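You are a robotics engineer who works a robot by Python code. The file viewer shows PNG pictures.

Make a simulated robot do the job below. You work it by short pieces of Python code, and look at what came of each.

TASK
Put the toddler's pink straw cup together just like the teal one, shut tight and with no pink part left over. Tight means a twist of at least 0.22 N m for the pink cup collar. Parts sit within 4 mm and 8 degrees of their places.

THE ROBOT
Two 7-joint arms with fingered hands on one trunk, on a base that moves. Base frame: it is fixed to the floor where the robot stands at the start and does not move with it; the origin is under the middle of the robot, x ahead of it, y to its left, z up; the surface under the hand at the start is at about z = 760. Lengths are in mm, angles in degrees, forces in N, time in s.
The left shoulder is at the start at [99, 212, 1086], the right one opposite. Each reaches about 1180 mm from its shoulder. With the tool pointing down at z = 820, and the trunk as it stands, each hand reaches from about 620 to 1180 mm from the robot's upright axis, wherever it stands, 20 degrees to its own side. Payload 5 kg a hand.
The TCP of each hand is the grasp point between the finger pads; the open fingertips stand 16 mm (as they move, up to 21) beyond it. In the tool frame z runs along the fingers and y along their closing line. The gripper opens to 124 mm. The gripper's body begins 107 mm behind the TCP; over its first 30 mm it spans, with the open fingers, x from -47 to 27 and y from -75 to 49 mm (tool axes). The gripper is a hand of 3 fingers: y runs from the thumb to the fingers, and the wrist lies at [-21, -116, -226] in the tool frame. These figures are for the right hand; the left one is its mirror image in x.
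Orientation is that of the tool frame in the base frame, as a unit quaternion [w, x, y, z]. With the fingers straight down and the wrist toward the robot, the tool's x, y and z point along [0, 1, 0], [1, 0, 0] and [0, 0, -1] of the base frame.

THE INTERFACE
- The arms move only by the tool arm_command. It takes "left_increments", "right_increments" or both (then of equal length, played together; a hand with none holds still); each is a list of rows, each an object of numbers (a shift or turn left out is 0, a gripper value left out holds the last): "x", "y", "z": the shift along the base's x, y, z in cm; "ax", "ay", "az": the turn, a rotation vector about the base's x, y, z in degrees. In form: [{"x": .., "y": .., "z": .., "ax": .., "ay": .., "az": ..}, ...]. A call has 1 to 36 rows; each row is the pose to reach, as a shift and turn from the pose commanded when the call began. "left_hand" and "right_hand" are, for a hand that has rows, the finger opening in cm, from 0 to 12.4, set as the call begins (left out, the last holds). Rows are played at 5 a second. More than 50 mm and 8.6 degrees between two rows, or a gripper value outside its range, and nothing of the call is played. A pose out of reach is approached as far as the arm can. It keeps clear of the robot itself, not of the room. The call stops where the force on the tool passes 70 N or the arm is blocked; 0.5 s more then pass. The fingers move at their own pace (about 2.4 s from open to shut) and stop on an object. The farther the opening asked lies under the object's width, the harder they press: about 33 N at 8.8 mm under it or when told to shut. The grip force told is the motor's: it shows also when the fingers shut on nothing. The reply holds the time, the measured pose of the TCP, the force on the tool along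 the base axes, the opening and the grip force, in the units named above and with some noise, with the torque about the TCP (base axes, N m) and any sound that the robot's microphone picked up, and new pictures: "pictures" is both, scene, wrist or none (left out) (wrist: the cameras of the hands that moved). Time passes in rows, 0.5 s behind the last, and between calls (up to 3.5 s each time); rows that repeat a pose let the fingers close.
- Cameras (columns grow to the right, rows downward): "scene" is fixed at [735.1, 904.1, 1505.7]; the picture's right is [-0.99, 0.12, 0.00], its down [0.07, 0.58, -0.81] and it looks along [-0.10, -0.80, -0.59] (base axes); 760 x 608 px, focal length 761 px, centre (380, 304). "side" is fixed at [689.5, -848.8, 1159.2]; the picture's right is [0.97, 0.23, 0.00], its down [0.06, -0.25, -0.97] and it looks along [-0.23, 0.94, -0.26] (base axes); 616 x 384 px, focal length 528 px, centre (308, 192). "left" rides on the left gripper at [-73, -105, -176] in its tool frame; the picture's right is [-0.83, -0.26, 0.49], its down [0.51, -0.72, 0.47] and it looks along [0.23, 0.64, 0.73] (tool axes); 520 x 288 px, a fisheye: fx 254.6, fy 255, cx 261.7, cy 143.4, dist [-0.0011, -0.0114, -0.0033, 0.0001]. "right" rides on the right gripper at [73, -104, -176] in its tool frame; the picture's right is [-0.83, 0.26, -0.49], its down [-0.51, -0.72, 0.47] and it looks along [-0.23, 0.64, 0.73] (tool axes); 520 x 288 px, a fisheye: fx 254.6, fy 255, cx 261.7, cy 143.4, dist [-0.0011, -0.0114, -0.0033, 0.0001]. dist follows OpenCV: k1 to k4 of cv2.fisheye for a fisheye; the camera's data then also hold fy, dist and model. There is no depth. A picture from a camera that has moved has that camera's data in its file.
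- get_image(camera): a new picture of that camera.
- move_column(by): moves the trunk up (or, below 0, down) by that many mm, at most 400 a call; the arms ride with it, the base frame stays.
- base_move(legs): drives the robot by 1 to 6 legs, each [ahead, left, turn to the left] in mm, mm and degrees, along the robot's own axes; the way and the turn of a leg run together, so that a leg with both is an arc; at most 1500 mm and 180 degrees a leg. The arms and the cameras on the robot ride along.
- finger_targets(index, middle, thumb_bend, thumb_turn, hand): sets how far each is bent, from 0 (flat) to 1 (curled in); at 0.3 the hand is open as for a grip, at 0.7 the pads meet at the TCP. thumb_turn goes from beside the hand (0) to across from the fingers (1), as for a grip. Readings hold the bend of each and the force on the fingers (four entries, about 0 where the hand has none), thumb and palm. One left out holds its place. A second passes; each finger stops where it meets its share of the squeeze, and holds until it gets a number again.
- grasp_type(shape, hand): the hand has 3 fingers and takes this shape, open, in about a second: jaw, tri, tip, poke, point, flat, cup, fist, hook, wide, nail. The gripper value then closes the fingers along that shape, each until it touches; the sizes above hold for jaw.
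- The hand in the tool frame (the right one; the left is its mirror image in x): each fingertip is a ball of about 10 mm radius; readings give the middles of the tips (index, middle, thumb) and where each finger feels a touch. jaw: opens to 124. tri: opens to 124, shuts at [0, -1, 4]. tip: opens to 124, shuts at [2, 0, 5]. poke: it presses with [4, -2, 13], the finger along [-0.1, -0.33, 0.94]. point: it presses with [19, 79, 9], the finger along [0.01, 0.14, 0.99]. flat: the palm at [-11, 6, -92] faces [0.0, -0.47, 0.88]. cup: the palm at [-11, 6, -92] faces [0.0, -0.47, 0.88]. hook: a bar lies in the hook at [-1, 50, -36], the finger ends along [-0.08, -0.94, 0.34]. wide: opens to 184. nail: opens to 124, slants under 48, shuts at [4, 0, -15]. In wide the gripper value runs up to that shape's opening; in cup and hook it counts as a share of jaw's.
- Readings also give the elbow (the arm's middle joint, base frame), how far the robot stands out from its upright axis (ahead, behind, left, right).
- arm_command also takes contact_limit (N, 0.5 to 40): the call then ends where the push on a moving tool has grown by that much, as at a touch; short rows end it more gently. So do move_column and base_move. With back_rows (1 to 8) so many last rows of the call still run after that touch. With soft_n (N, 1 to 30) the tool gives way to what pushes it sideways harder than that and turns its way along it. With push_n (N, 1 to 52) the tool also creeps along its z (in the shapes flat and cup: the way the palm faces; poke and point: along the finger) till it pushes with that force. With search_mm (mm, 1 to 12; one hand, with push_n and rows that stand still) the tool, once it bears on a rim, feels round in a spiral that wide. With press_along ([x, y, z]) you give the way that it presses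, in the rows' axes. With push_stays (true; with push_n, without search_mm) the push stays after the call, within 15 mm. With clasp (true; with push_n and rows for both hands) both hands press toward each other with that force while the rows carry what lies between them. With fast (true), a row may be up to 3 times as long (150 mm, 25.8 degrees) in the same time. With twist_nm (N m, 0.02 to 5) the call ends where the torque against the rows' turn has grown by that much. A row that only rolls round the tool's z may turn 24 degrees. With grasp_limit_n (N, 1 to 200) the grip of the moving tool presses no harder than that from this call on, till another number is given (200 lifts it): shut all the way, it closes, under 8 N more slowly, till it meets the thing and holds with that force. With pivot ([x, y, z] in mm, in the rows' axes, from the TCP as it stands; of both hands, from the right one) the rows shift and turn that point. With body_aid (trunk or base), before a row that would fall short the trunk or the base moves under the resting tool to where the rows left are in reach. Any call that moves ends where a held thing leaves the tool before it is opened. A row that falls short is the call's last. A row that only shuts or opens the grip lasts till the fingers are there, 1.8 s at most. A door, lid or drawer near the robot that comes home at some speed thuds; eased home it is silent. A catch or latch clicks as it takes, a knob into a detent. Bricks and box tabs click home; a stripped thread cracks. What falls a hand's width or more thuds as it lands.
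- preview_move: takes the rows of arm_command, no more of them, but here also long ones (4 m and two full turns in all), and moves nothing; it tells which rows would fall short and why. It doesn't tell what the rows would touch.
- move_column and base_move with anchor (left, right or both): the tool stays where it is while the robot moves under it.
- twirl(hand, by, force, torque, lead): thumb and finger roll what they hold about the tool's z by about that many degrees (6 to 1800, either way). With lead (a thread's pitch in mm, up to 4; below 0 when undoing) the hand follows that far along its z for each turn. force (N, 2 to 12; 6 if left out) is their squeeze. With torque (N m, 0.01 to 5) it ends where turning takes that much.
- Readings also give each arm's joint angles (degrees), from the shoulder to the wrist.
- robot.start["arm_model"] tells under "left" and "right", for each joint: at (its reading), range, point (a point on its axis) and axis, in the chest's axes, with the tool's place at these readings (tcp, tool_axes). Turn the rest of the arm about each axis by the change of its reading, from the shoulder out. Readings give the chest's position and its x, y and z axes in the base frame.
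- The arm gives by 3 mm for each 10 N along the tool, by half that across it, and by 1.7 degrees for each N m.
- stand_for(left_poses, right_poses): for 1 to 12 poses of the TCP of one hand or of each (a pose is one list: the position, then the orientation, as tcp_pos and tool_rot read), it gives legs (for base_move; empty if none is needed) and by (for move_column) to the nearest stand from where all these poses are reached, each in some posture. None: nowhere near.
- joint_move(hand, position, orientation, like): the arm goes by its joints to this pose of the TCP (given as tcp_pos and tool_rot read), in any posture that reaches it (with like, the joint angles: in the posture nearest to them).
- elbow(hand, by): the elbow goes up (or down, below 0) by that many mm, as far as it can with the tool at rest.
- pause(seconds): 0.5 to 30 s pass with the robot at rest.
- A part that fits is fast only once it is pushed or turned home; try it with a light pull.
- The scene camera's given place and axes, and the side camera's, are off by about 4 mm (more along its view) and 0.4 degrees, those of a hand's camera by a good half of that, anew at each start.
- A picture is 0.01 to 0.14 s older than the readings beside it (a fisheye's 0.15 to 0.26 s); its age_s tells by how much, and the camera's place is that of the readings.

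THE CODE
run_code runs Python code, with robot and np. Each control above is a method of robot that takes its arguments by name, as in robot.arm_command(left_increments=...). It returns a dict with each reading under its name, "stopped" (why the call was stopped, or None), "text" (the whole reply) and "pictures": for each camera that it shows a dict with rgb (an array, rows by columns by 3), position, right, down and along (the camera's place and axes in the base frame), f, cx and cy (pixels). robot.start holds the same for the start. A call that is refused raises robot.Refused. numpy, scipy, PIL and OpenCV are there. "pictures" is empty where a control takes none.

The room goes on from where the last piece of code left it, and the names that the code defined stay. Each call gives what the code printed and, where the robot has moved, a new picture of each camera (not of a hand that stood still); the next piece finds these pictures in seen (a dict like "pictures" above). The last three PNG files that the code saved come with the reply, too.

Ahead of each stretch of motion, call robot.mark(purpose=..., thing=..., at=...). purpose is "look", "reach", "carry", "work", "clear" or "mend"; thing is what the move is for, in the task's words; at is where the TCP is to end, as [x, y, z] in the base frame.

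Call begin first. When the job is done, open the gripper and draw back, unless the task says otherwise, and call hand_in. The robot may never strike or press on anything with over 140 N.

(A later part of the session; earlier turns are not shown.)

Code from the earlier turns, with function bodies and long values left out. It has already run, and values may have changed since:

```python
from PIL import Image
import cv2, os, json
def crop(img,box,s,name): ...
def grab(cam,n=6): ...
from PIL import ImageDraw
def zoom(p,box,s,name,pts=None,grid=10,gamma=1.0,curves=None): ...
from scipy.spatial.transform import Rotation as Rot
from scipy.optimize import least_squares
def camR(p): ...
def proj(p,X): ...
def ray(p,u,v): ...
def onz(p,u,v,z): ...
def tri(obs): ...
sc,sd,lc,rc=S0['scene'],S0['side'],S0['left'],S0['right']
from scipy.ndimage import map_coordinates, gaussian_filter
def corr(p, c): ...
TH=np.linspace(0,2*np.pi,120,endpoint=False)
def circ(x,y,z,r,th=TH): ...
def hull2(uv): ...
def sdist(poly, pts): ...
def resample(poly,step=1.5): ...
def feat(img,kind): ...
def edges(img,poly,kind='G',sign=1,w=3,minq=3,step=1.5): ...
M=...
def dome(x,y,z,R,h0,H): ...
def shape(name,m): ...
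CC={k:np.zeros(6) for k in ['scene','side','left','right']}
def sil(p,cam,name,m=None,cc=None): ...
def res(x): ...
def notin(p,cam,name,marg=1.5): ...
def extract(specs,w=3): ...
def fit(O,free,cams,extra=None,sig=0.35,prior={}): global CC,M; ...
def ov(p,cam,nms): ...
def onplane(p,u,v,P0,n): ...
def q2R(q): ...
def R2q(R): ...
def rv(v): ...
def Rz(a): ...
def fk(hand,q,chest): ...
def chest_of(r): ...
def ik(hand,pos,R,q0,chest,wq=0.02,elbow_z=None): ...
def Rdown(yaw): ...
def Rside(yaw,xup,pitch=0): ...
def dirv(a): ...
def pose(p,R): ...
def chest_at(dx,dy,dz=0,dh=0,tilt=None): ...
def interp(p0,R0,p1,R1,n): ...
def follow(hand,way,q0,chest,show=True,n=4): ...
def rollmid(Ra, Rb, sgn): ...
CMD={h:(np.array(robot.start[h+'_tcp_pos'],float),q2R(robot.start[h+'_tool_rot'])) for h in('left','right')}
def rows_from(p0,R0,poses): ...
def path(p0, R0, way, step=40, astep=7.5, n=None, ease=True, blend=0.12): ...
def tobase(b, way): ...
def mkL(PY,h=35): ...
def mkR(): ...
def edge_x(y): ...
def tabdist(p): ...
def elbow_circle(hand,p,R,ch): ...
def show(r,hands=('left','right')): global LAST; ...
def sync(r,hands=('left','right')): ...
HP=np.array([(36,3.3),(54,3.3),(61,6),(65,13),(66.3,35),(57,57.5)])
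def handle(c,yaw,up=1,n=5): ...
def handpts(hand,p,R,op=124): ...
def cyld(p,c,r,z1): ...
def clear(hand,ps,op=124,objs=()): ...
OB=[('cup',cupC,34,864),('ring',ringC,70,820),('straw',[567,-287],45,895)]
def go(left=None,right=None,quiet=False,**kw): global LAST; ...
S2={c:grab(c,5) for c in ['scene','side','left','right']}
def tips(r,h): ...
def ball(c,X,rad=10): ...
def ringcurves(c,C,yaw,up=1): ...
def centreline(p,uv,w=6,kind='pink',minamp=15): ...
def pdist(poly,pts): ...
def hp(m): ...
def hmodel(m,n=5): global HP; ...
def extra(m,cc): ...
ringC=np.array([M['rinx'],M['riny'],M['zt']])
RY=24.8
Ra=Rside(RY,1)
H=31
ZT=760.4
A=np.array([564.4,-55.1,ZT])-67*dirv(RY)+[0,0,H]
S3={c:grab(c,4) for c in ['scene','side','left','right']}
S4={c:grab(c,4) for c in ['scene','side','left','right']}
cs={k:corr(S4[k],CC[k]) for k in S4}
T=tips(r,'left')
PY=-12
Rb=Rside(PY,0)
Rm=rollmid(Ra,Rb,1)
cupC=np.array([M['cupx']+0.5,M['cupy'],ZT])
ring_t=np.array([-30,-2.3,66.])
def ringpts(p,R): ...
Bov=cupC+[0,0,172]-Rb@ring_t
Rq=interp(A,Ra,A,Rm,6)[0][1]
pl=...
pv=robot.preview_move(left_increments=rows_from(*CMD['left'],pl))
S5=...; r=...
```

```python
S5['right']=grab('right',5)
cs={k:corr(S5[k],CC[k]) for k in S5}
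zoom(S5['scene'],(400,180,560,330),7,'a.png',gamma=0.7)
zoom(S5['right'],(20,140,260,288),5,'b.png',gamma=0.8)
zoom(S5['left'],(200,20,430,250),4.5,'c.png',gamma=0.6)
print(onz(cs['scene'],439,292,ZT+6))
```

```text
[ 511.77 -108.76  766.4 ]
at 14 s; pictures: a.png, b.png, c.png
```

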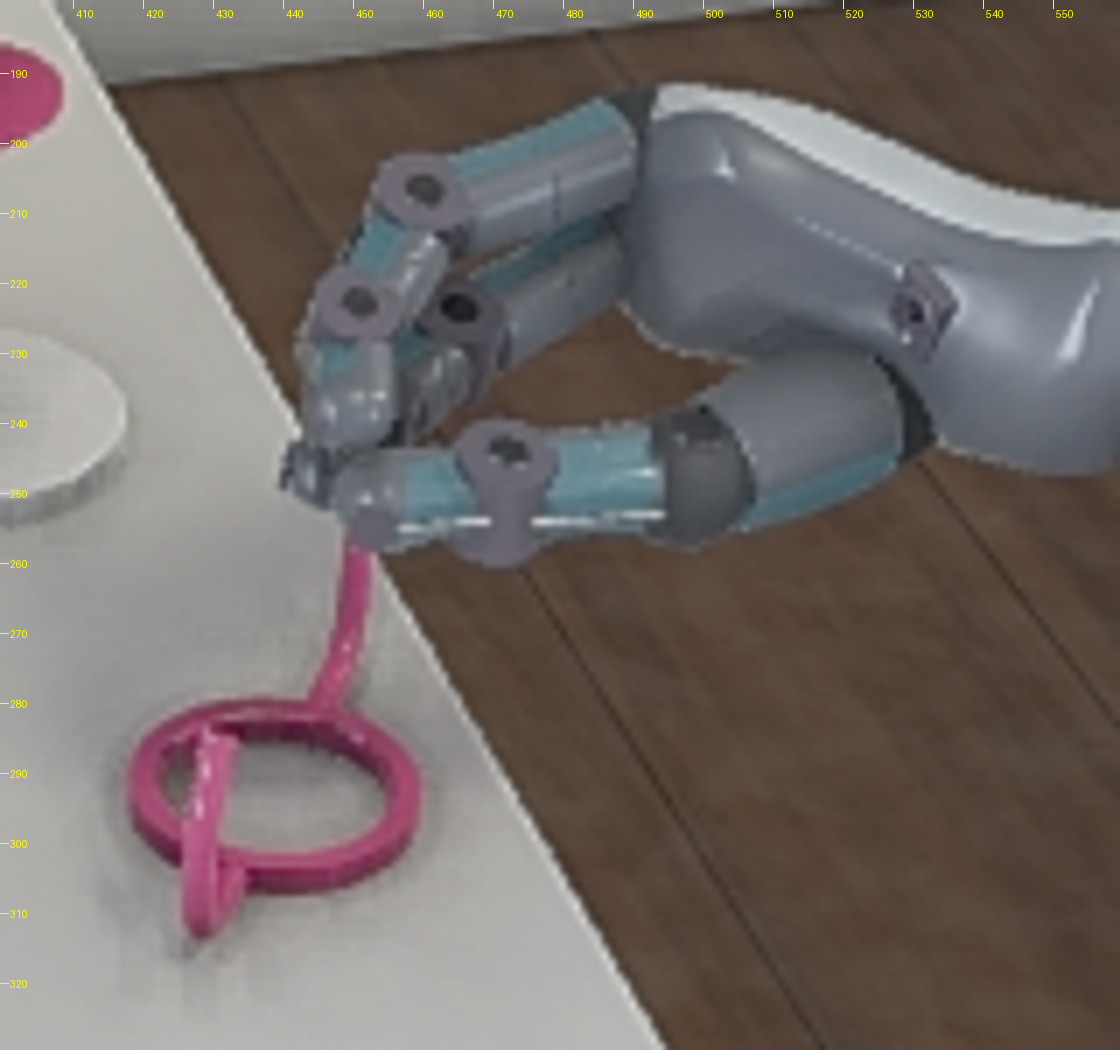

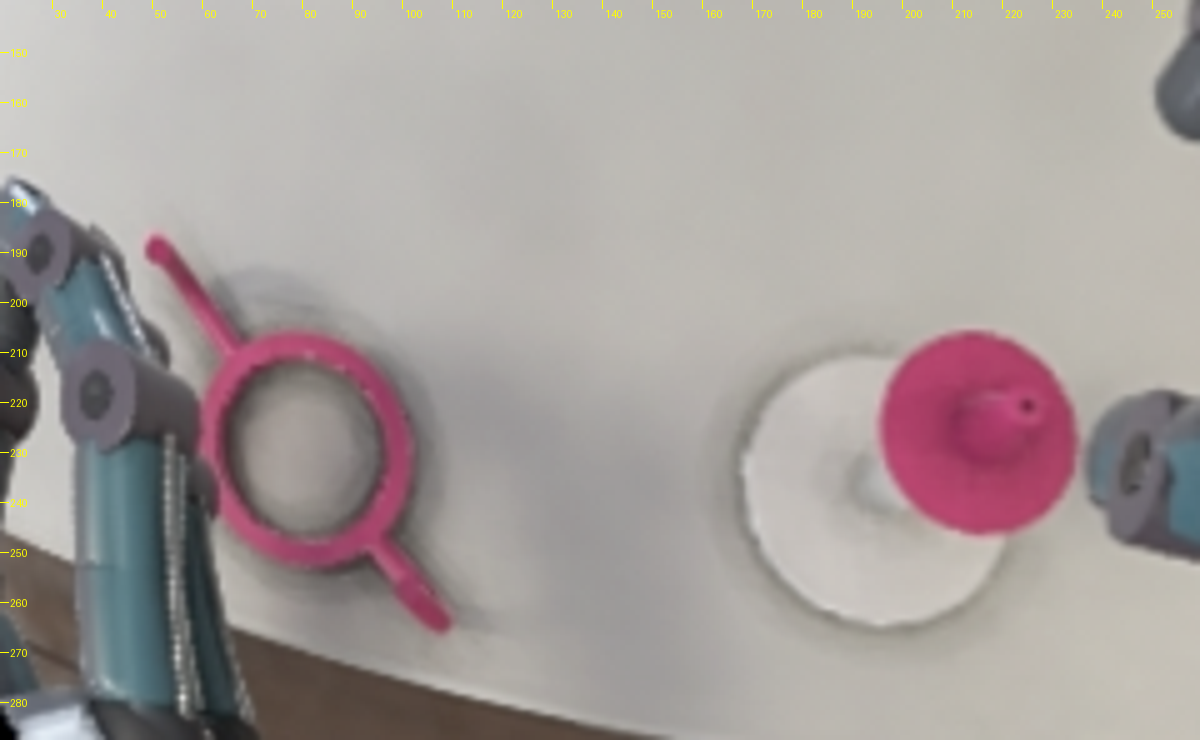

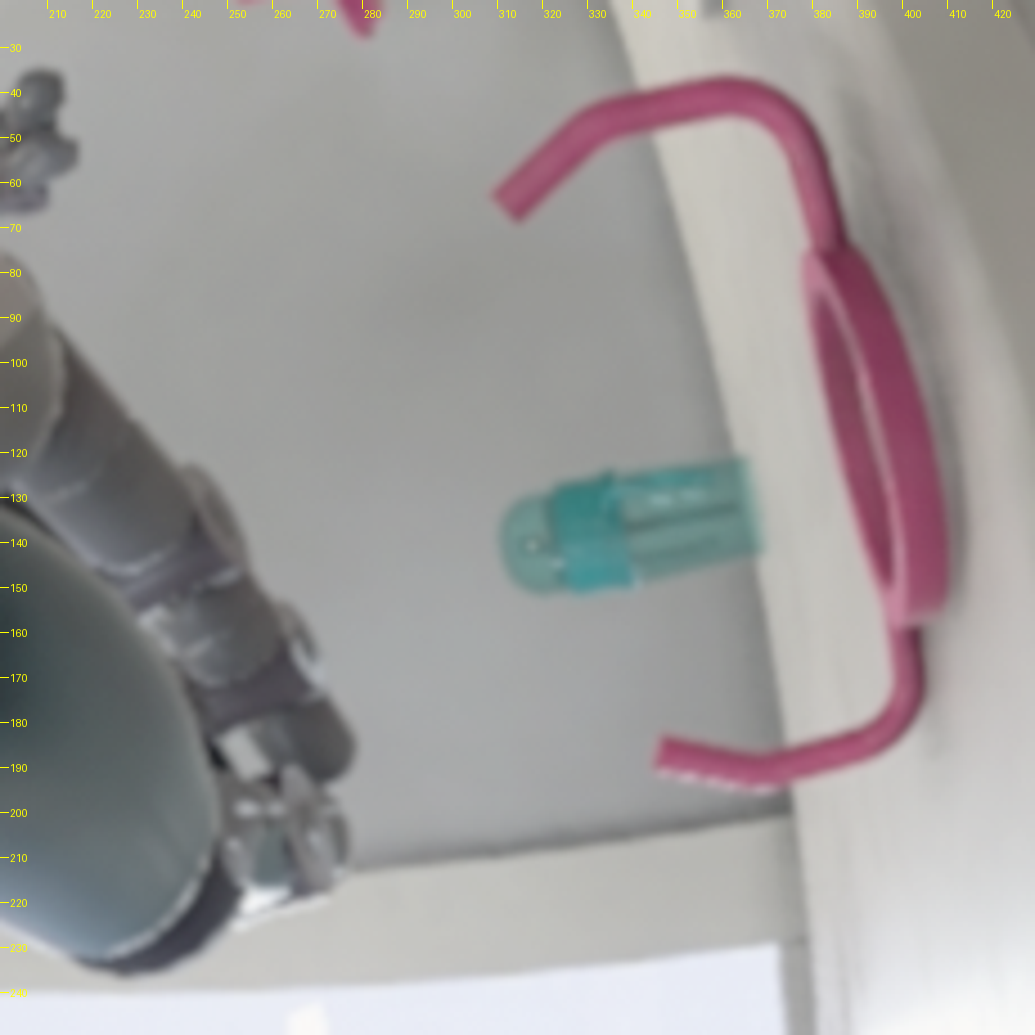

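```python
def toolgrid(c,p,R,x0,ys,zs):
    cur=[]
    for y in ys: cur.append(proj(c,[p+R@np.array([x0,y,z]) for z in np.arange(zs[0],zs[-1]+1,2.)]))
    for z in zs: cur.append(proj(c,[p+R@np.array([x0,y,z]) for y in np.arange(ys[0],ys[-1]+1,2.)]))
    return cur
def rectify(pic,cam,p,R,x0,name,ylim=(-130,130),zlim=(-170,30),s=4.5,gamma=0.6,axis='x'):
    c=corr(pic,CC[cam]);ys=np.arange(ylim[0],ylim[1],1/s);zs=np.arange(zlim[0],zlim[1],1/s)
    Y,Z=np.meshgrid(ys,zs);Q=np.c_[np.full(Y.size,x0),Y.ravel(),Z.ravel()]
    if axis=='y': Q=Q[:,[1,0,2]]
    uv=proj(c,p+Q@R.T).astype(np.float32)
    im=cv2.remap(pic['rgb'],uv[:,0].reshape(Y.shape),uv[:,1].reshape(Y.shape),cv2.INTER_CUBIC)
    im=Image.fromarray((255*(im/255.)**gamma).astype(np.uint8));d=ImageDraw.Draw(im)
    for y in range(-300,301,20):
        for z in range(-300,301,20):
            X=(y-ylim[0])*s;Yp=(z-zlim[0])*s;d.line([(X-3,Yp),(X+3,Yp)],fill=(255,0,0));d.line([(X,Yp-3),(X,Yp+3)],fill=(255,0,0))
        d.text(((y-ylim[0])*s,2),str(y),fill=(255,255,0));d.text((2,(y-zlim[0])*s),str(y),fill=(255,255,0))
    im.save(name);return im
st=robot.start
rectify(sd,'side',np.array(st['right_tcp_pos']),q2R(st['right_tool_rot']),-12,'a.png',ylim=(-110,110))
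rectify(S2['side'],'side',np.array([566.8,-285.6,988.1]),q2R([-0.001,0.765,0.644,0]),-12,'b.png',ylim=(-110,110))
rectify(S2['scene'],'scene',np.array([471.8,-104.8,816.4]),q2R([-0.167,0.686,0.165,0.688]),21,'c.png',ylim=(-200,110),zlim=(-290,30),s=3)
```

```text
at 14 s; pictures: a.png, b.png, c.png
```

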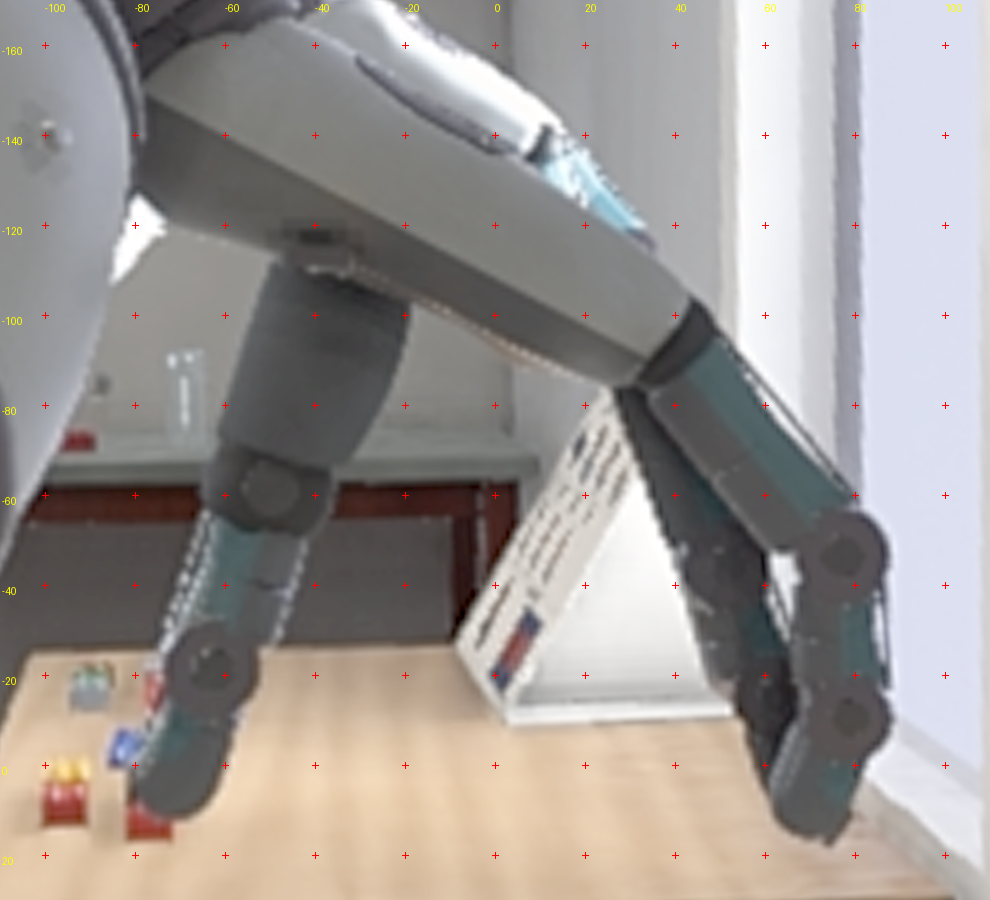

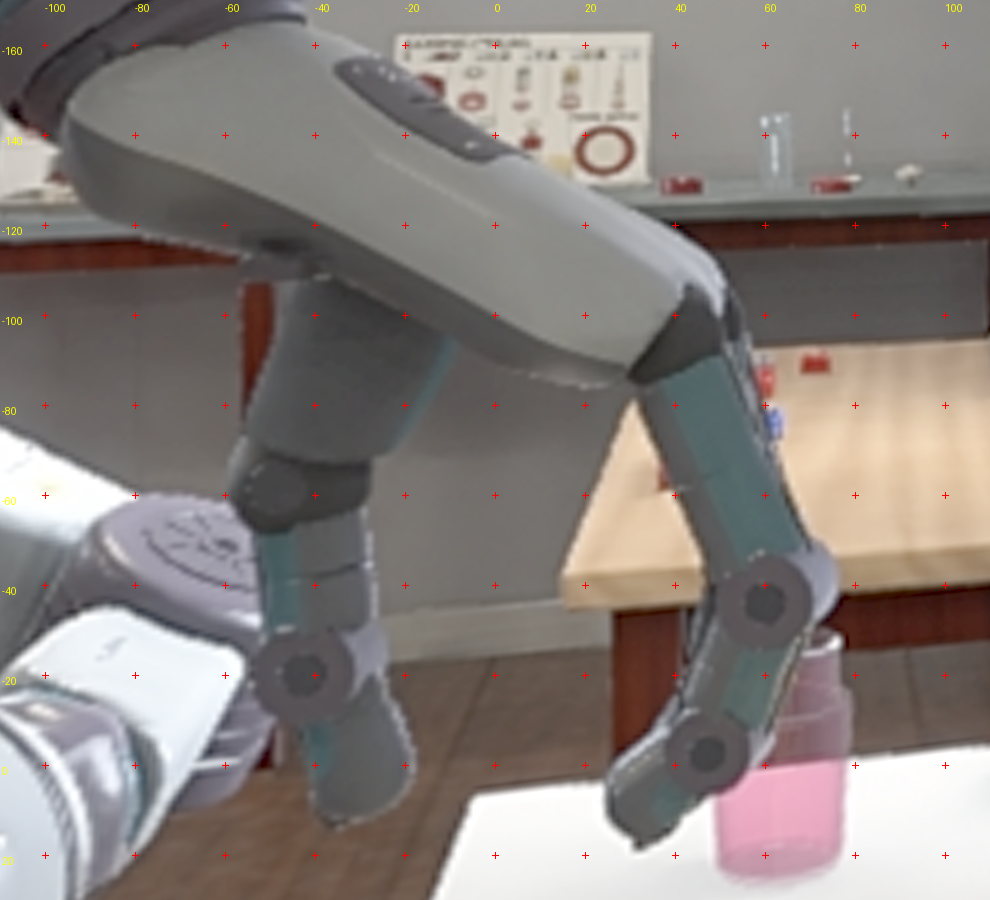

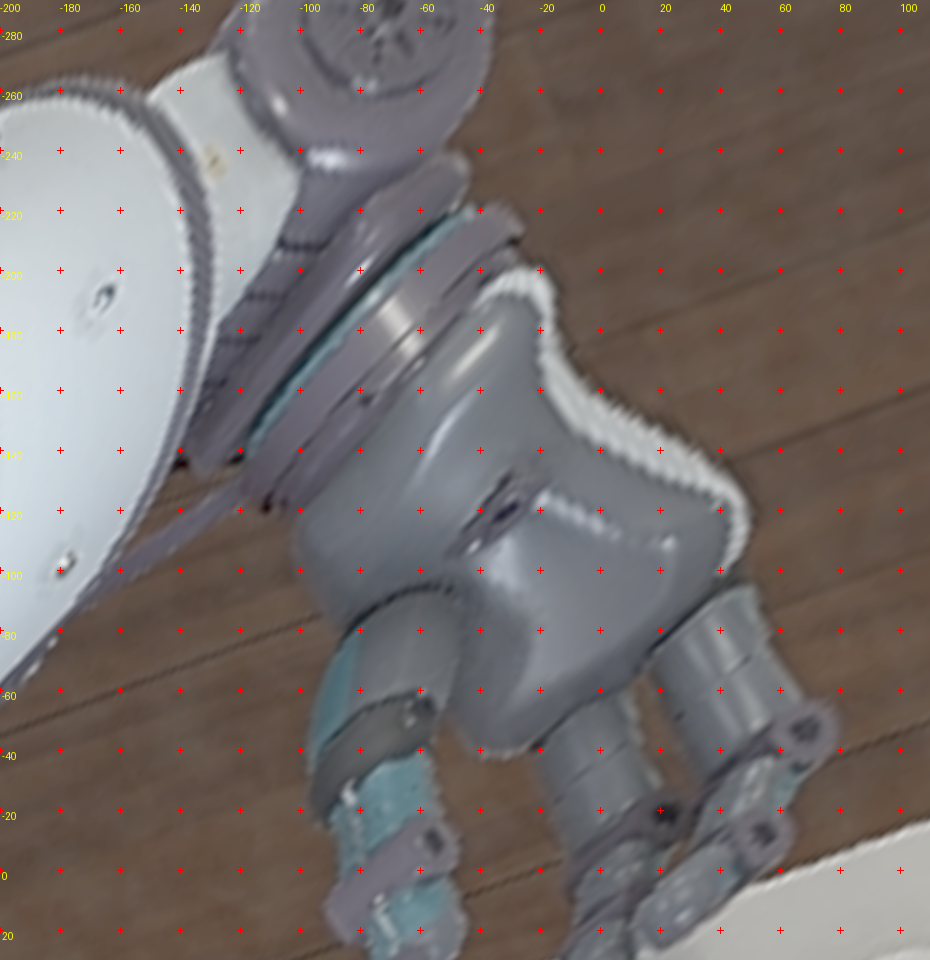

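```python
# general 6-DoF ring fit. ring frame: origin on the face that lay on the table, z toward the handle tips, x along the handles
RG=dict(ro=35.5,ri=27.8,t=7.5,z0=3.7,r1=63.4,r2=65.3,z2=35.7,r3=55.4,z3=57.5)
def ring_shape(nm,g):
    if nm=='out': return np.vstack([circ(0,0,0,g['ro']),circ(0,0,g['t'],g['ro'])])
    if nm=='in0': return circ(0,0,0,g['ri'])
    if nm=='in1': return circ(0,0,g['t'],g['ri'])
    s=1 if nm=='h0' else -1
    P_=np.array([(38,g['z0']),(52,g['z0']),(g['r1']-6.5,g['z0']+0.9),(g['r1']-3,g['z0']+3.3),(g['r1']-0.8,g['z0']+6.8),(g['r1'],g['z0']+11),(g['r2'],g['z2']),(g['r3'],g['z3'])])
    sL=np.r_[0,np.cumsum(np.linalg.norm(np.diff(P_,axis=0),axis=1))];t=np.linspace(0,sL[-1],40)
    return np.c_[s*np.interp(t,sL,P_[:,0]),np.zeros(40),np.interp(t,sL,P_[:,1])]
def ring_uv(c,nm,C,R,g=None): return proj(c,C+ring_shape(nm,g or RG)@R.T)
def ring_draw(c,C,R): return [ring_uv(c,n,C,R) for n in('h0','h1')]+[resample(hull2(ring_uv(c,n,C,R)),1.0)[0] for n in('out','in0','in1')]
def ring_obs(p,cam,C,R,w=3,mask=None):
    c=corr(p,CC[cam]);O=[];F=feat(p['rgb'],'pink');H_=[ring_uv(c,n,C,R) for n in('h0','h1')]
    scale=c['f']/np.linalg.norm(C-c['position'])
    def val(e): return map_coordinates(F,[e[:,1],e[:,0]],order=1)
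    polys={n:hull2(ring_uv(c,n,C,R)) for n in('out','in0','in1')}
    for n,sg in(('out',1),('in0',-1),('in1',-1)):
        e=edges(p['rgb'],polys[n],'G',sg,w=w)
        if not len(e): continue
        ok=np.all([np.abs(pdist(h,e))>4.5*scale+1.5 for h in H_],0)
        if n!='out': ok&=sdist(polys['in1' if n=='in0' else 'in0'],e)<sdist(polys[n],e)
        cen=polys[n].mean(0);u=(e-cen)/np.linalg.norm(e-cen,axis=1)[:,None]
        ok&=(val(e-sg*1.8*u)>45)&(val(e+sg*2.5*u)<45)
        if mask is not None: ok&=mask(e)
        if ok.sum()>2: O.append((p,cam,n,e[ok]))
    for n,h in zip(('h0','h1'),H_):
        e=centreline(p,h,w=3.5*scale+w+1,minamp=30)
        if len(e):
            ok=sdist(polys['out'],e)>3.5*scale+1
            if mask is not None: ok&=mask(e)
            if ok.sum()>2: O.append((p,cam,n,e[ok]))
    return O
def ring_fit(O,C,R,flat=False,gfree=(),pp=(20,20)):
    def un(x):
        g=dict(RG);g.update(zip(gfree,x[6:]));return C+x[:3],rv(x[3:6])@R,g
    def f(x):
        C_,R_,g=un(x);r=[x[:3]/pp[0],x[3:6]/pp[1],np.array([(g[k]-RG[k])/1.5 for k in gfree])]
        if flat: r.append(np.array([(C_[2]-ZT)/0.8,R_[0,2]*500,R_[1,2]*500]))
        for p,cam,n,e in O:
            uv=ring_uv(corr(p,CC[cam]),n,C_,R_,g);d=pdist(uv,e) if n[0]=='h' else sdist(hull2(uv),e)
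            d=d/np.sqrt(1+(d/0.8)**2)**0.7;r.append(d/0.5/np.sqrt(max(1,len(e)/8)))
        return np.concatenate(r)
    s=least_squares(f,np.r_[np.zeros(6),[RG[k] for k in gfree]],max_nfev=40)
    C_,R_,g=un(s.x);RG.update(g)
    rep=[(cam,n,len(e),round(float(np.sqrt(np.mean((pdist(ring_uv(corr(p,CC[cam]),n,C_,R_),e) if n[0]=='h' else sdist(hull2(ring_uv(corr(p,CC[cam]),n,C_,R_)),e))**2))),1)) for p,cam,n,e in O]
    return C_,R_,rep
a=onz(cs['right'],107,264,ZT+20);b=onz(cs['right'],50.5,188.5,ZT+36);print(a,b,np.degrees(np.arctan2(*(b-a)[[1,0]])))
C=np.array([511.5,-108.5,ZT]);R=Rz(65)
for w in(6,4,2.5,2):
    O=sum([ring_obs(S5[k],k,C,R,w=w if k!='scene' else min(w,3)) for k in('scene','right','left')],[])
    C,R,rep=ring_fit(O,C,R,flat=True,gfree=list(RG) if w<3 else ())
print(C,np.degrees(Rot.from_matrix(R).as_rotvec()),rep,{k:round(v,1) for k,v in RG.items()})
zoom(S5['left'],(290,20,430,210),6,'a.png',gamma=0.6,curves=ring_draw(cs['left'],C,R))
zoom(S5['right'],(35,175,125,280),8,'b.png',gamma=0.8,curves=ring_draw(cs['right'],C,R))
ringC,ringR=C,R
```

```text
[ 477.5  -166.45  780.4 ] [541.75 -51.84 796.4 ] 60.7237756864297
[ 511.38 -109.39  761.4 ] [-0.08  0.05 61.19] [('scene', 'out', 59, 0.6), ('scene', 'in0', 18, 0.4), ('scene', 'in1', 18, 0.7), ('scene', 'h0', 4, 0.4), ('scene', 'h1', 22, 1.2), ('right', 'out', 69, 0.8), ('right', 'in0', 39, 0.8), ('right', 'in1', 24, 0.2), ('right', 'h0', 26, 0.3), ('right', 'h1', 22, 0.5), ('left', 'out', 92, 0.8), ('left', 'h0', 35, 1.3), ('left', 'h1', 24, 0.5)] {'ro': np.float64(35.6), 'ri': np.float64(25.1), 't': np.float64(4.5), 'z0': np.float64(4.3), 'r1': np.float64(63.7), 'r2': np.float64(64.6), 'z2': np.float64(37.3), 'r3': np.float64(55.2), 'z3': np.float64(57.4)}
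at 14 s; pictures: a.png, b.png
```

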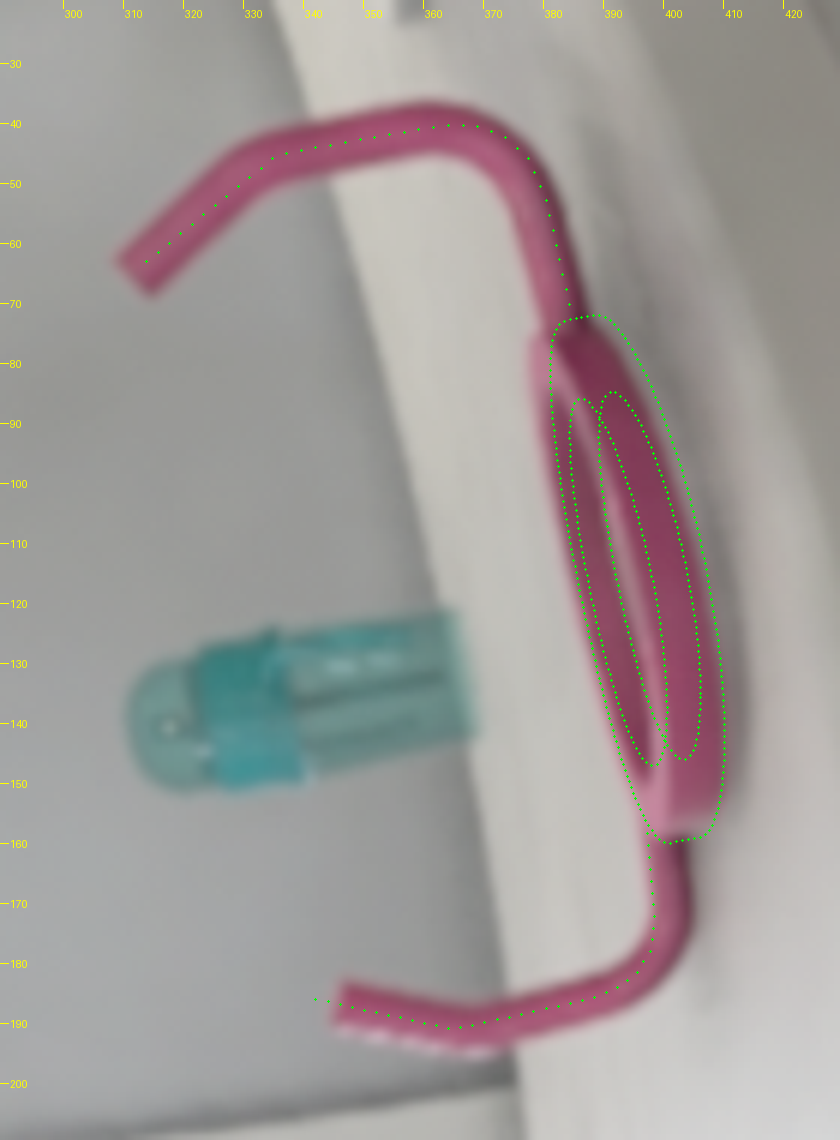

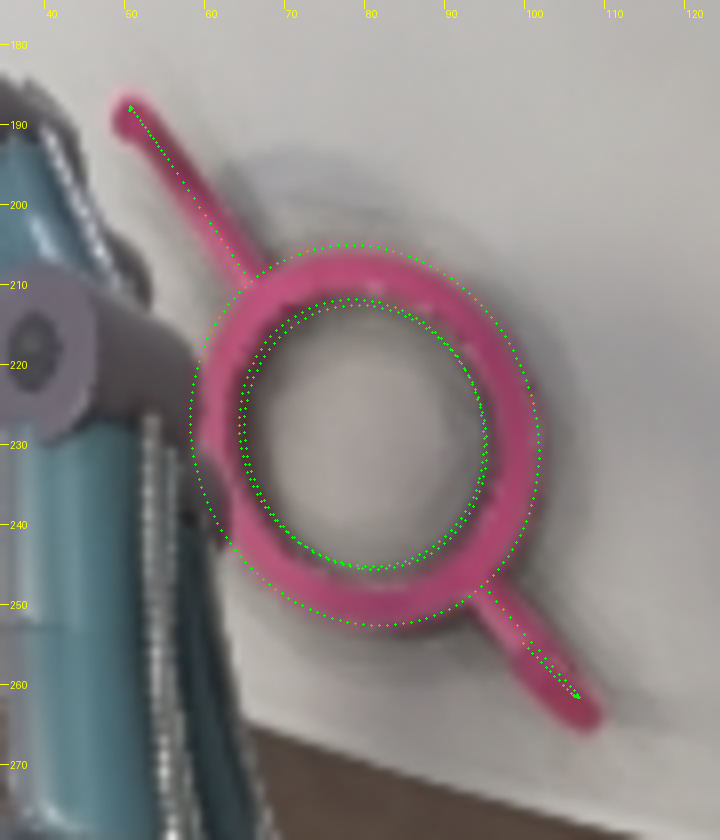

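```python
_feat=feat
def feat(img,kind):
    f=img.astype(float)
    if kind=='RG': return f[...,0]-f[...,1]
    if kind=='pink': return (f[...,0]-f[...,1])/(f[...,0]+f[...,1]+20)*255
    if kind=='G': return -f[...,1]
    if kind=='teal': return f[...,1]-f[...,0]
    if kind=='lum': return f.mean(2)
def ring_obs(p,cam,C,R,w=3,mask=None):
    c=corr(p,CC[cam]);O=[];F=feat(p['rgb'],'pink');H_=[ring_uv(c,n,C,R) for n in('h0','h1')]
    scale=c['f']/np.linalg.norm(C-c['position'])
    def val(e): return map_coordinates(F,[e[:,1],e[:,0]],order=1)
    polys={n:hull2(ring_uv(c,n,C,R)) for n in('out','in0','in1')}
    for n,sg in(('out',1),('in0',-1),('in1',-1)):
        e=edges(p['rgb'],polys[n],'RG',sg,w=w)
        if not len(e): continue
        ok=np.all([np.abs(pdist(h,e))>4.5*scale+1.5 for h in H_],0)
        if n!='out': ok&=sdist(polys['in1' if n=='in0' else 'in0'],e)<sdist(polys[n],e)
        cen=polys[n].mean(0);u=(e-cen)/np.linalg.norm(e-cen,axis=1)[:,None]
        ok&=(val(e-sg*1.8*u)>40)&(val(e+sg*3*u)<45)
        if mask is not None: ok&=mask(e)
        if ok.sum()>2: O.append((p,cam,n,e[ok]))
    for n,h in zip(('h0','h1'),H_):
        e=centreline(p,h,w=3.5*scale+w+1,minamp=20,kind='RG')
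        if len(e):
            ok=sdist(polys['out'],e)>3.5*scale+1
            if mask is not None: ok&=mask(e)
            if ok.sum()>2: O.append((p,cam,n,e[ok]))
    return O
S5={c:grab(c,6) for c in ['scene','side','left','right']};cs={k:corr(S5[k],CC[k]) for k in S5}
RG=dict(ro=35.0,ri=27.8,t=7.5,z0=3.7,r1=63.4,r2=65.3,z2=35.7,r3=55.4,z3=57.5)
for sel in(('scene','right'),('left',),('scene','right','left')):
    C,R=ringC.copy(),Rz(61);C[2]=ZT
    for w in(4,2.5,2):
        O=sum([ring_obs(S5[k],k,C,R,w=w if k!='scene' else min(w,3)) for k in sel],[])
        C,R,rep=ring_fit(O,C,R,flat=len(sel)>1,gfree=list(RG) if (w<3 and len(sel)==3) else ())
    print(sel,C,np.degrees(Rot.from_matrix(R).as_rotvec()),rep,{k:round(float(v),1) for k,v in RG.items()})
zoom(S5['left'],(290,20,430,210),5,'a.png',gamma=0.6,curves=ring_draw(cs['left'],C,R))
zoom(S5['scene'],(410,245,470,320),10,'b.png',gamma=0.8,curves=ring_draw(cs['scene'],C,R))
```

```text
('scene', 'right') [ 511.   -109.81  760.2 ] [-0.05 -0.01 61.28] [('scene', 'out', 59, 0.6), ('scene', 'in0', 19, 0.6), ('scene', 'in1', 19, 0.3), ('scene', 'h1', 21, 1.3), ('right', 'out', 83, 0.5), ('right', 'in0', 43, 0.3), ('right', 'in1', 30, 0.3), ('right', 'h0', 25, 0.2), ('right', 'h1', 19, 0.6)] {'ro': 35.0, 'ri': 27.8, 't': 7.5, 'z0': 3.7, 'r1': 63.4, 'r2': 65.3, 'z2': 35.7, 'r3': 55.4, 'z3': 57.5}
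('left',) [ 511.07 -110.46  761.43] [-1.13  3.1  61.44] [('left', 'out', 113, 0.3), ('left', 'h0', 35, 0.7), ('left', 'h1', 38, 0.4)] {'ro': 35.0, 'ri': 27.8, 't': 7.5, 'z0': 3.7, 'r1': 63.4, 'r2': 65.3, 'z2': 35.7, 'r3': 55.4, 'z3': 57.5}
('scene', 'right', 'left') [ 511.34 -109.72  761.51] [-0.08  0.07 61.9 ] [('scene', 'out', 57, 0.4), ('scene', 'in0', 18, 0.6), ('scene', 'in1', 20, 0.2), ('scene', 'h1', 22, 0.7), ('right', 'out', 84, 0.5), ('right', 'in0', 43, 0.3), ('right', 'in1', 31, 0.3), ('right', 'h0', 26, 0.2), ('right', 'h1', 8, 0.7), ('left', 'out', 112, 0.7), ('left', 'h0', 35, 0.5), ('left', 'h1', 23, 0.4)] {'ro': 34.6, 'ri': 28.0, 't': 6.0, 'z0': 2.5, 'r1': 63.1, 'r2': 64.5, 'z2': 37.3, 'r3': 54.6, 'z3': 58.0}
at 14 s; pictures: a.png, b.png
```

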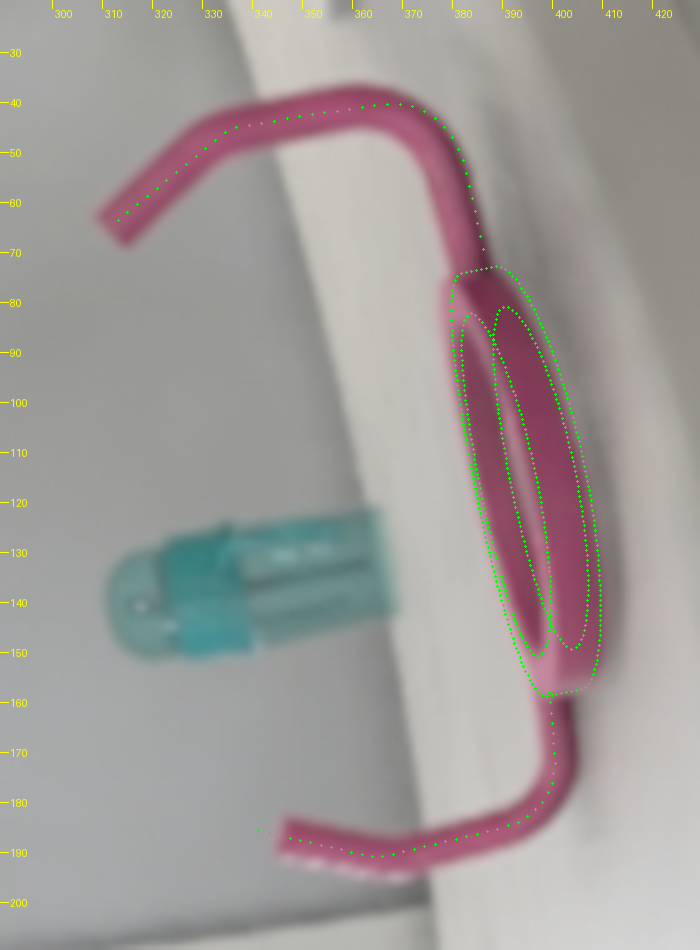

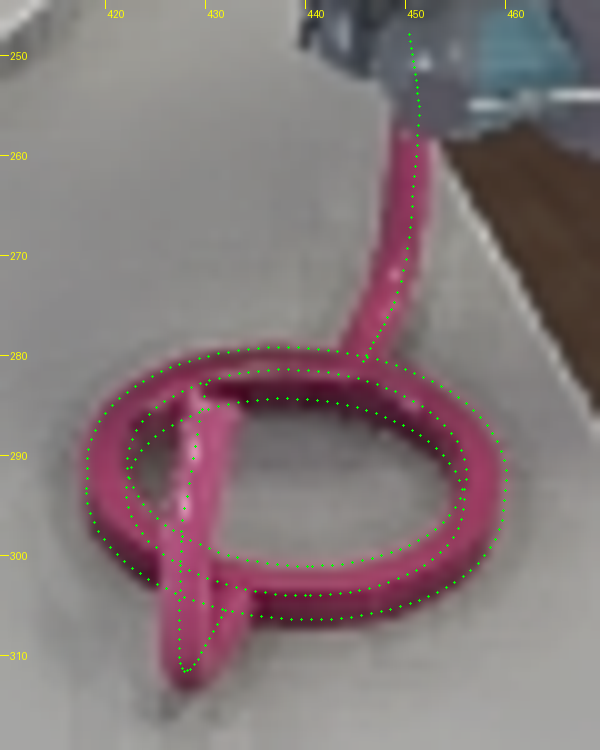

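```python
RG=dict(ro=34.8,ri=27.9,t=7.0,z0=3.5,r1=63.3,r2=64.8,z2=36.5,r3=55.0,z3=57.7)
ringC=np.array([511.2,-109.8,ZT]);RY=61.5;ringR=Rz(RY)
PHI=RY-180+60;Rp_=Rdown(PHI)
Pn=ringC+31.3*dirv(PHI);print(Pn)
CH=chest_of(r)
# ring in the left tool (assumed), for planning
ringL_p=np.array([-4,-31.3,-4.]);ringL_R=Rp_.T@ringR
def Rhand(yaw,rho,pitch=0,hand='left'):
    # tool z level along yaw, y turned up by rho from the level (fingers away from the robot)
    z=dirv(yaw);h=dirv(yaw+90) if hand=='left' else dirv(yaw-90)
    y=np.cos(np.radians(rho))*h+np.sin(np.radians(rho))*np.array([0,0,1.])
    R=np.c_[np.cross(y,z),y,z]
    return rv(dirv(yaw+90)*pitch)@R
def rightgrip(Cr,Rr,ang,depth=0):
    # right tool facing the ring's flat (table) side, fingers at angle ang from ring x
    z=Rr[:,2];y=Rr@dirv(ang);R=np.c_[np.cross(y,z),y,z]
    return Cr+z*(3.5-4.5+depth),R
qL=r['left_joint angles'];qR=[101.6,75.0,-45.2,107.3,64.4,-85.0,42.5]
for (hy,rho,pit,HPos) in [(-65,80,10,[610,0,990]),(-70,70,0,[600,20,1000]),(-60,75,15,[600,-10,970])]:
    Rh=Rhand(hy,rho,pit);HPos=np.array(HPos,float)
    Cr=HPos+Rh@ringL_p;Rr=Rh@ringL_R
    Pang=np.degrees(np.arctan2(*(Rr.T@Rh[:,1])[[1,0]]))
    pR,RR=rightgrip(Cr,Rr,Pang+62)
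    print((hy,rho,pit),'Pang',Pang,'right y',RR[:,1],'z',RR[:,2],'handle in right tool',RR.T@Rr[:,0])
    wl=[('above',Pn+[0,0,110],Rp_),('pick',Pn+[0,0,4],Rp_),('lift',Pn+[0,0,100],Rp_),('hand',HPos,Rh)]
    follow('left',wl,qL,CH,n=6)
    wr=[('pre',pR-RR[:,2]*60,RR),('grip',pR,RR),('back',pR-RR[:,2]*70,RR),('over',cupC+[0,0,200],Rdown(40))]
    follow('right',wr,qR,CH,n=6)
    print(clear('left',[(HPos,Rh)],10,OB[:1]),clear('right',[(pR-RR[:,2]*70,RR)],100,OB[2:]))
```

```text
[ 527.55 -136.49  760.4 ]
(-65, 80, 10) Pang -120.00000000000001 right y [0.88 0.35 0.3 ] z [-0.42  0.89  0.17] handle in right tool [-0.85  0.53 -0.  ]
  above    [ 94 -11 -47  83  43 -88   0] err 0 elb [269 280 861] wr [ 485  -27 1096]
  pick     [ 87  -9 -51  82  40 -81  -3] err 0 elb [238 294 809] wr [485 -27 990]
  lift     [ 93 -11 -48  83  43 -88   0] err 0 elb [266 282 856] wr [ 485  -27 1086]
  hand     [ 66 -11 -13  92  91 -43 -57] err 0 elb [125 280 699] wr [508 220 913]
  pre      [ 71  38 -17  73 147 -67  -4] err 0 elb [ 182 -328  794] wr [ 619 -286  856]
  grip     [ 69  38 -18  81 146 -60  -2] err 0 elb [ 169 -324  780] wr [ 594 -233  866]
  back     [ 72  38 -17  71 147 -68  -4] err 0 elb [ 185 -328  797] wr [ 623 -295  854]
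  over     [115  27 -63 101  62 -82  34] err 0 elb [ 355 -210 1017] wr [ 484  179 1186]
{'table': (83, 0, 12), 'cup': (-7, 0, 12)} {'table': (24, 0, 12), 'straw': (-58, 0, 12)}
(-70, 70, 0) Pang -120.00000000000001 right y [0.93 0.34 0.14] z [-0.34  0.94  0.  ] handle in right tool [-0.85  0.53  0.  ]
  above    [ 94 -11 -47  83  43 -88   0] err 0 elb [269 280 861] wr [ 485  -27 1096]
  pick     [ 87  -9 -51  82  40 -81  -3] err 0 elb [238 294 809] wr [485 -27 990]
  lift     [ 93 -11 -48  83  43 -88   0] err 0 elb [266 282 856] wr [ 485  -27 1086]
  hand     [ 63 -14 -10  91 101 -43 -56] err 0 elb [107 259 692] wr [505 225 884]
  pre      [ 71  47 -20  85 138 -56  10] err 0 elb [ 158 -387  833] wr [ 578 -289  935]
  grip     [ 70  46 -23  92 135 -50  12] err 0 elb [ 155 -381  823] wr [ 558 -232  935]
  back     [ 71  48 -20  84 138 -57   9] err 0 elb [ 159 -387  835] wr [ 582 -298  935]
  over     [116  28 -64 101  63 -82  34] err 0 elb [ 355 -212 1022] wr [ 484  179 1186]
{'table': (54, 0, 12), 'cup': (-26, 0, 12)} {'table': (105, 0, 12), 'straw': (-30, 0, 12)}
(-60, 75, 15) Pang -119.99999999999999 right y [0.87 0.44 0.22] z [-0.48  0.84  0.26] handle in right tool [-0.85  0.53  0.  ]
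  above    [ 94 -11 -47  83  43 -88   0] err 0 elb [269 280 861] wr [ 485  -27 1096]
  pick     [ 87  -9 -51  82  40 -81  -3] err 0 elb [238 294 809] wr [485 -27 990]
  lift     [ 93 -11 -48  83  43 -88   0] err 0 elb [266 282 856] wr [ 485  -27 1086]
  hand     [ 65  -4 -24  98  77 -29 -38] err 0 elb [113 334 686] wr [468 200 915]
  pre      [ 71  38 -18  69 150 -72   1] err 0 elb [ 182 -324  792] wr [ 623 -289  823]
  grip     [ 68  38 -19  79 149 -65   3] err 0 elb [ 164 -326  777] wr [ 594 -239  839]
  back     [ 72  38 -18  67 150 -74   1] err 0 elb [ 186 -323  795] wr [ 628 -298  821]
  over     [115  27 -63 101  62 -82  34] err 0 elb [ 355 -209 1017] wr [ 484  179 1186]
{'table': (85, 0, 12), 'cup': (28, 0, 12)} {'table': (-9, 0, 12), 'straw': (-53, 0, 12)}
at 14 s; pictures: none, as the robot has not moved
```

```python
ab=Pn+[0,0,62]
p0,R0=CMD['left']
pl=path(p0,R0,[(np.array([522,-122,878.]),interp(p0,R0,p0,Rp_,10)[7][1]),(ab,Rp_)],step=25,astep=7.5,blend=0.2)
def ringworld(C,R): return np.vstack([C+ring_shape(n,RG)@R.T for n in('h0','h1','out')])
def mind(hand,ps,pts,op): return min(np.linalg.norm(pts-q,axis=1).min()-rr-3.5 for p,R in ps for q,rr in handpts(hand,p,R,op))
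print(len(pl),clear('left',pl,60,[OB[0],OB[2]]),mind('left',pl,ringworld(ringC,ringR),124),mind('left',pl,ringworld(ringC,ringR),20))
print('to right hand',min(np.linalg.norm(a-b)-ra-rb for l in pl for a,ra in handpts('left',*l) for b,rb in handpts('right',*CMD['right'],50)))
pv=robot.preview_move(left_increments=rows_from(*CMD['left'],pl));print(pv['text'])
if 'every row' in pv['text']:
    robot.mark(purpose='mend',thing='pink handle ring',at=[float(v) for v in Pn+[0,0,4]])
    r=robot.grasp_type(shape='nail',hand='left');print(r['left_fingertips'],r['left_bend'])
    r=go(left=pl,left_hand=2.0)
    S6={c:grab(c,5) for c in ['scene','side','left','right']}
```

```text
14 {'table': (47, 13, 1), 'cup': (259, 13, 12), 'straw': (32, 13, 3)} 35.98009700879738 31.875266944155847
to right hand 85.01089437193184
every row is in reach
left fingertips at the last pose, as now bent (base frame): [[525.0, -145.0, 818.0], [545.0, -132.0, 818.0], [523.0, -126.0, 819.0]]
[[-1.0, 70.2, 4.4], [13.4, -5.2, -55.6], [0.6, -64.9, 4.7]] [0.32, 0.92, 0.33, 0.98]
left meas-cmd [1.4 2.5 1. ] [-0.11 -0.03  0.08]
stopped: None t 18.2
   left_tcp_pos: [529.0, -134.0, 823.4]
   left_tool_rot: [0.001, 0.962, 0.272, 0.0]
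   left_contact_force: [0.6, 0.2, -0.5]
   left_torque: [0.01, 0.03, -0.01]
   left_width: 19.6
   left_grasp_force: 0.0
   left_shape: nail
   left_bend: [0.72, 0.93, 0.5, 1.0]
   left_finger forces: [0.0, 0.0, 0.0, 0.0, 0.0, 0.0]
   left_fingertips: [[-4.6, 20.3, -13.9], [12.7, -4.5, -57.4], [-3.6, -21.0, -17.0]]
   left_joint angles: [104.2, -1.7, -66.8, 82.6, 57.4, -72.5, 9.9]
   left_elbow: [303.4, 356.6, 919.5]
   left joints allow a turn about the tool's z of: [90.0, -120.0]
   robot x, y, heading: [-223.7, 127.4, 6.7]
   chest position: [-139.8, 138.8, 1097.2]
at 18 s; pictures: scene, left, side
```

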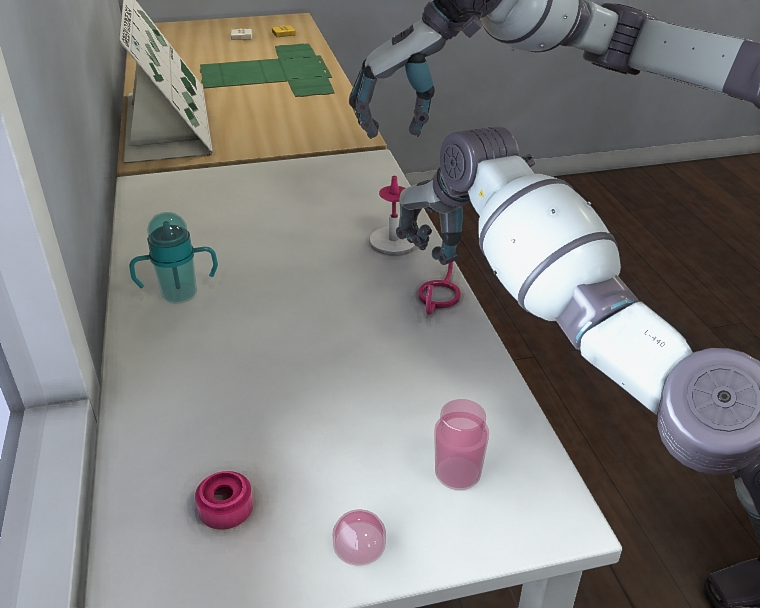

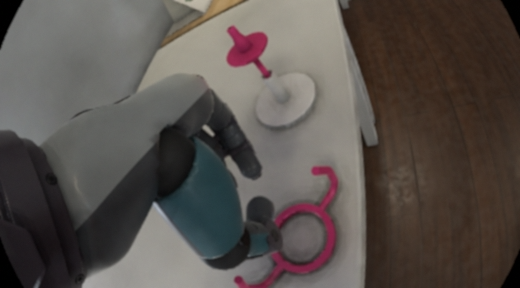

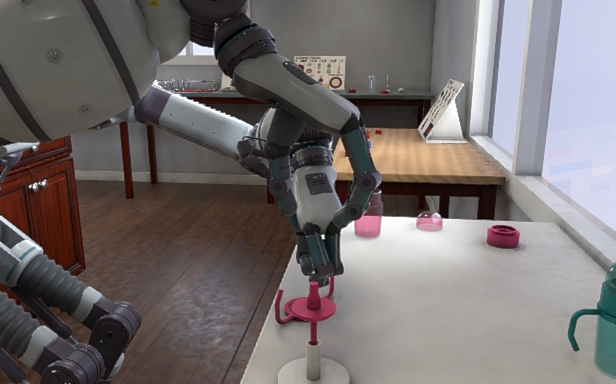

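```python
sync(r,['left'])
cs={k:corr(S6[k],CC[k]) for k in S6};T=tips(r,'left')
for sel in(('scene','right'),('left',),('scene','right','left')):
    C,R=ringC.copy(),ringR
    for w in(4,2.5,2):
        O=sum([ring_obs(S6[k],k,C,R,w=w if k!='scene' else min(w,3)) for k in sel],[])
        C,R,rep=ring_fit(O,C,R,flat=True)
    print(sel,C,np.degrees(Rot.from_matrix(R).as_rotvec()),rep)
zoom(S6['left'],(200,130,350,288),6,'a.png',gamma=0.6,curves=ring_draw(cs['left'],C,R)+[ball(cs['left'],t,8.5) for t in T])
zoom(S6['scene'],(385,200,480,325),8,'b.png',gamma=0.6,curves=ring_draw(cs['scene'],C,R)+[ball(cs['scene'],t,8.5) for t in T])
zoom(S6['right'],(20,150,180,288),6,'c.png',gamma=0.7,curves=ring_draw(cs['right'],C,R))
```

```text
('scene', 'right') [ 511.22 -108.45  760.81] [-0.01  0.01 62.75] [('scene', 'out', 59, 0.4), ('scene', 'in0', 17, 0.6), ('scene', 'in1', 18, 0.2), ('scene', 'h1', 17, 0.2), ('right', 'out', 49, 0.1), ('right', 'in0', 14, 0.1), ('right', 'in1', 29, 0.1), ('right', 'h1', 24, 0.1)]
('left',) [ 508.12 -110.08  760.15] [-0.01  0.01 62.93] [('left', 'out', 110, 0.5), ('left', 'in0', 47, 0.4), ('left', 'in1', 48, 0.2), ('left', 'h0', 11, 0.2), ('left', 'h1', 37, 0.4)]
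('scene', 'right', 'left') [ 509.24 -110.03  759.38] [-0.02  0.02 63.71] [('scene', 'out', 62, 0.7), ('scene', 'in0', 17, 0.7), ('scene', 'in1', 17, 0.5), ('scene', 'h0', 4, 0.5), ('scene', 'h1', 17, 0.5), ('right', 'out', 54, 0.8), ('right', 'in0', 15, 0.6), ('right', 'in1', 29, 0.9), ('right', 'h1', 24, 0.1), ('left', 'out', 111, 0.4), ('left', 'in0', 47, 0.4), ('left', 'in1', 47, 0.6), ('left', 'h0', 10, 0.2), ('left', 'h1', 26, 1.1)]
at 18 s; pictures: a.png, b.png, c.png
```

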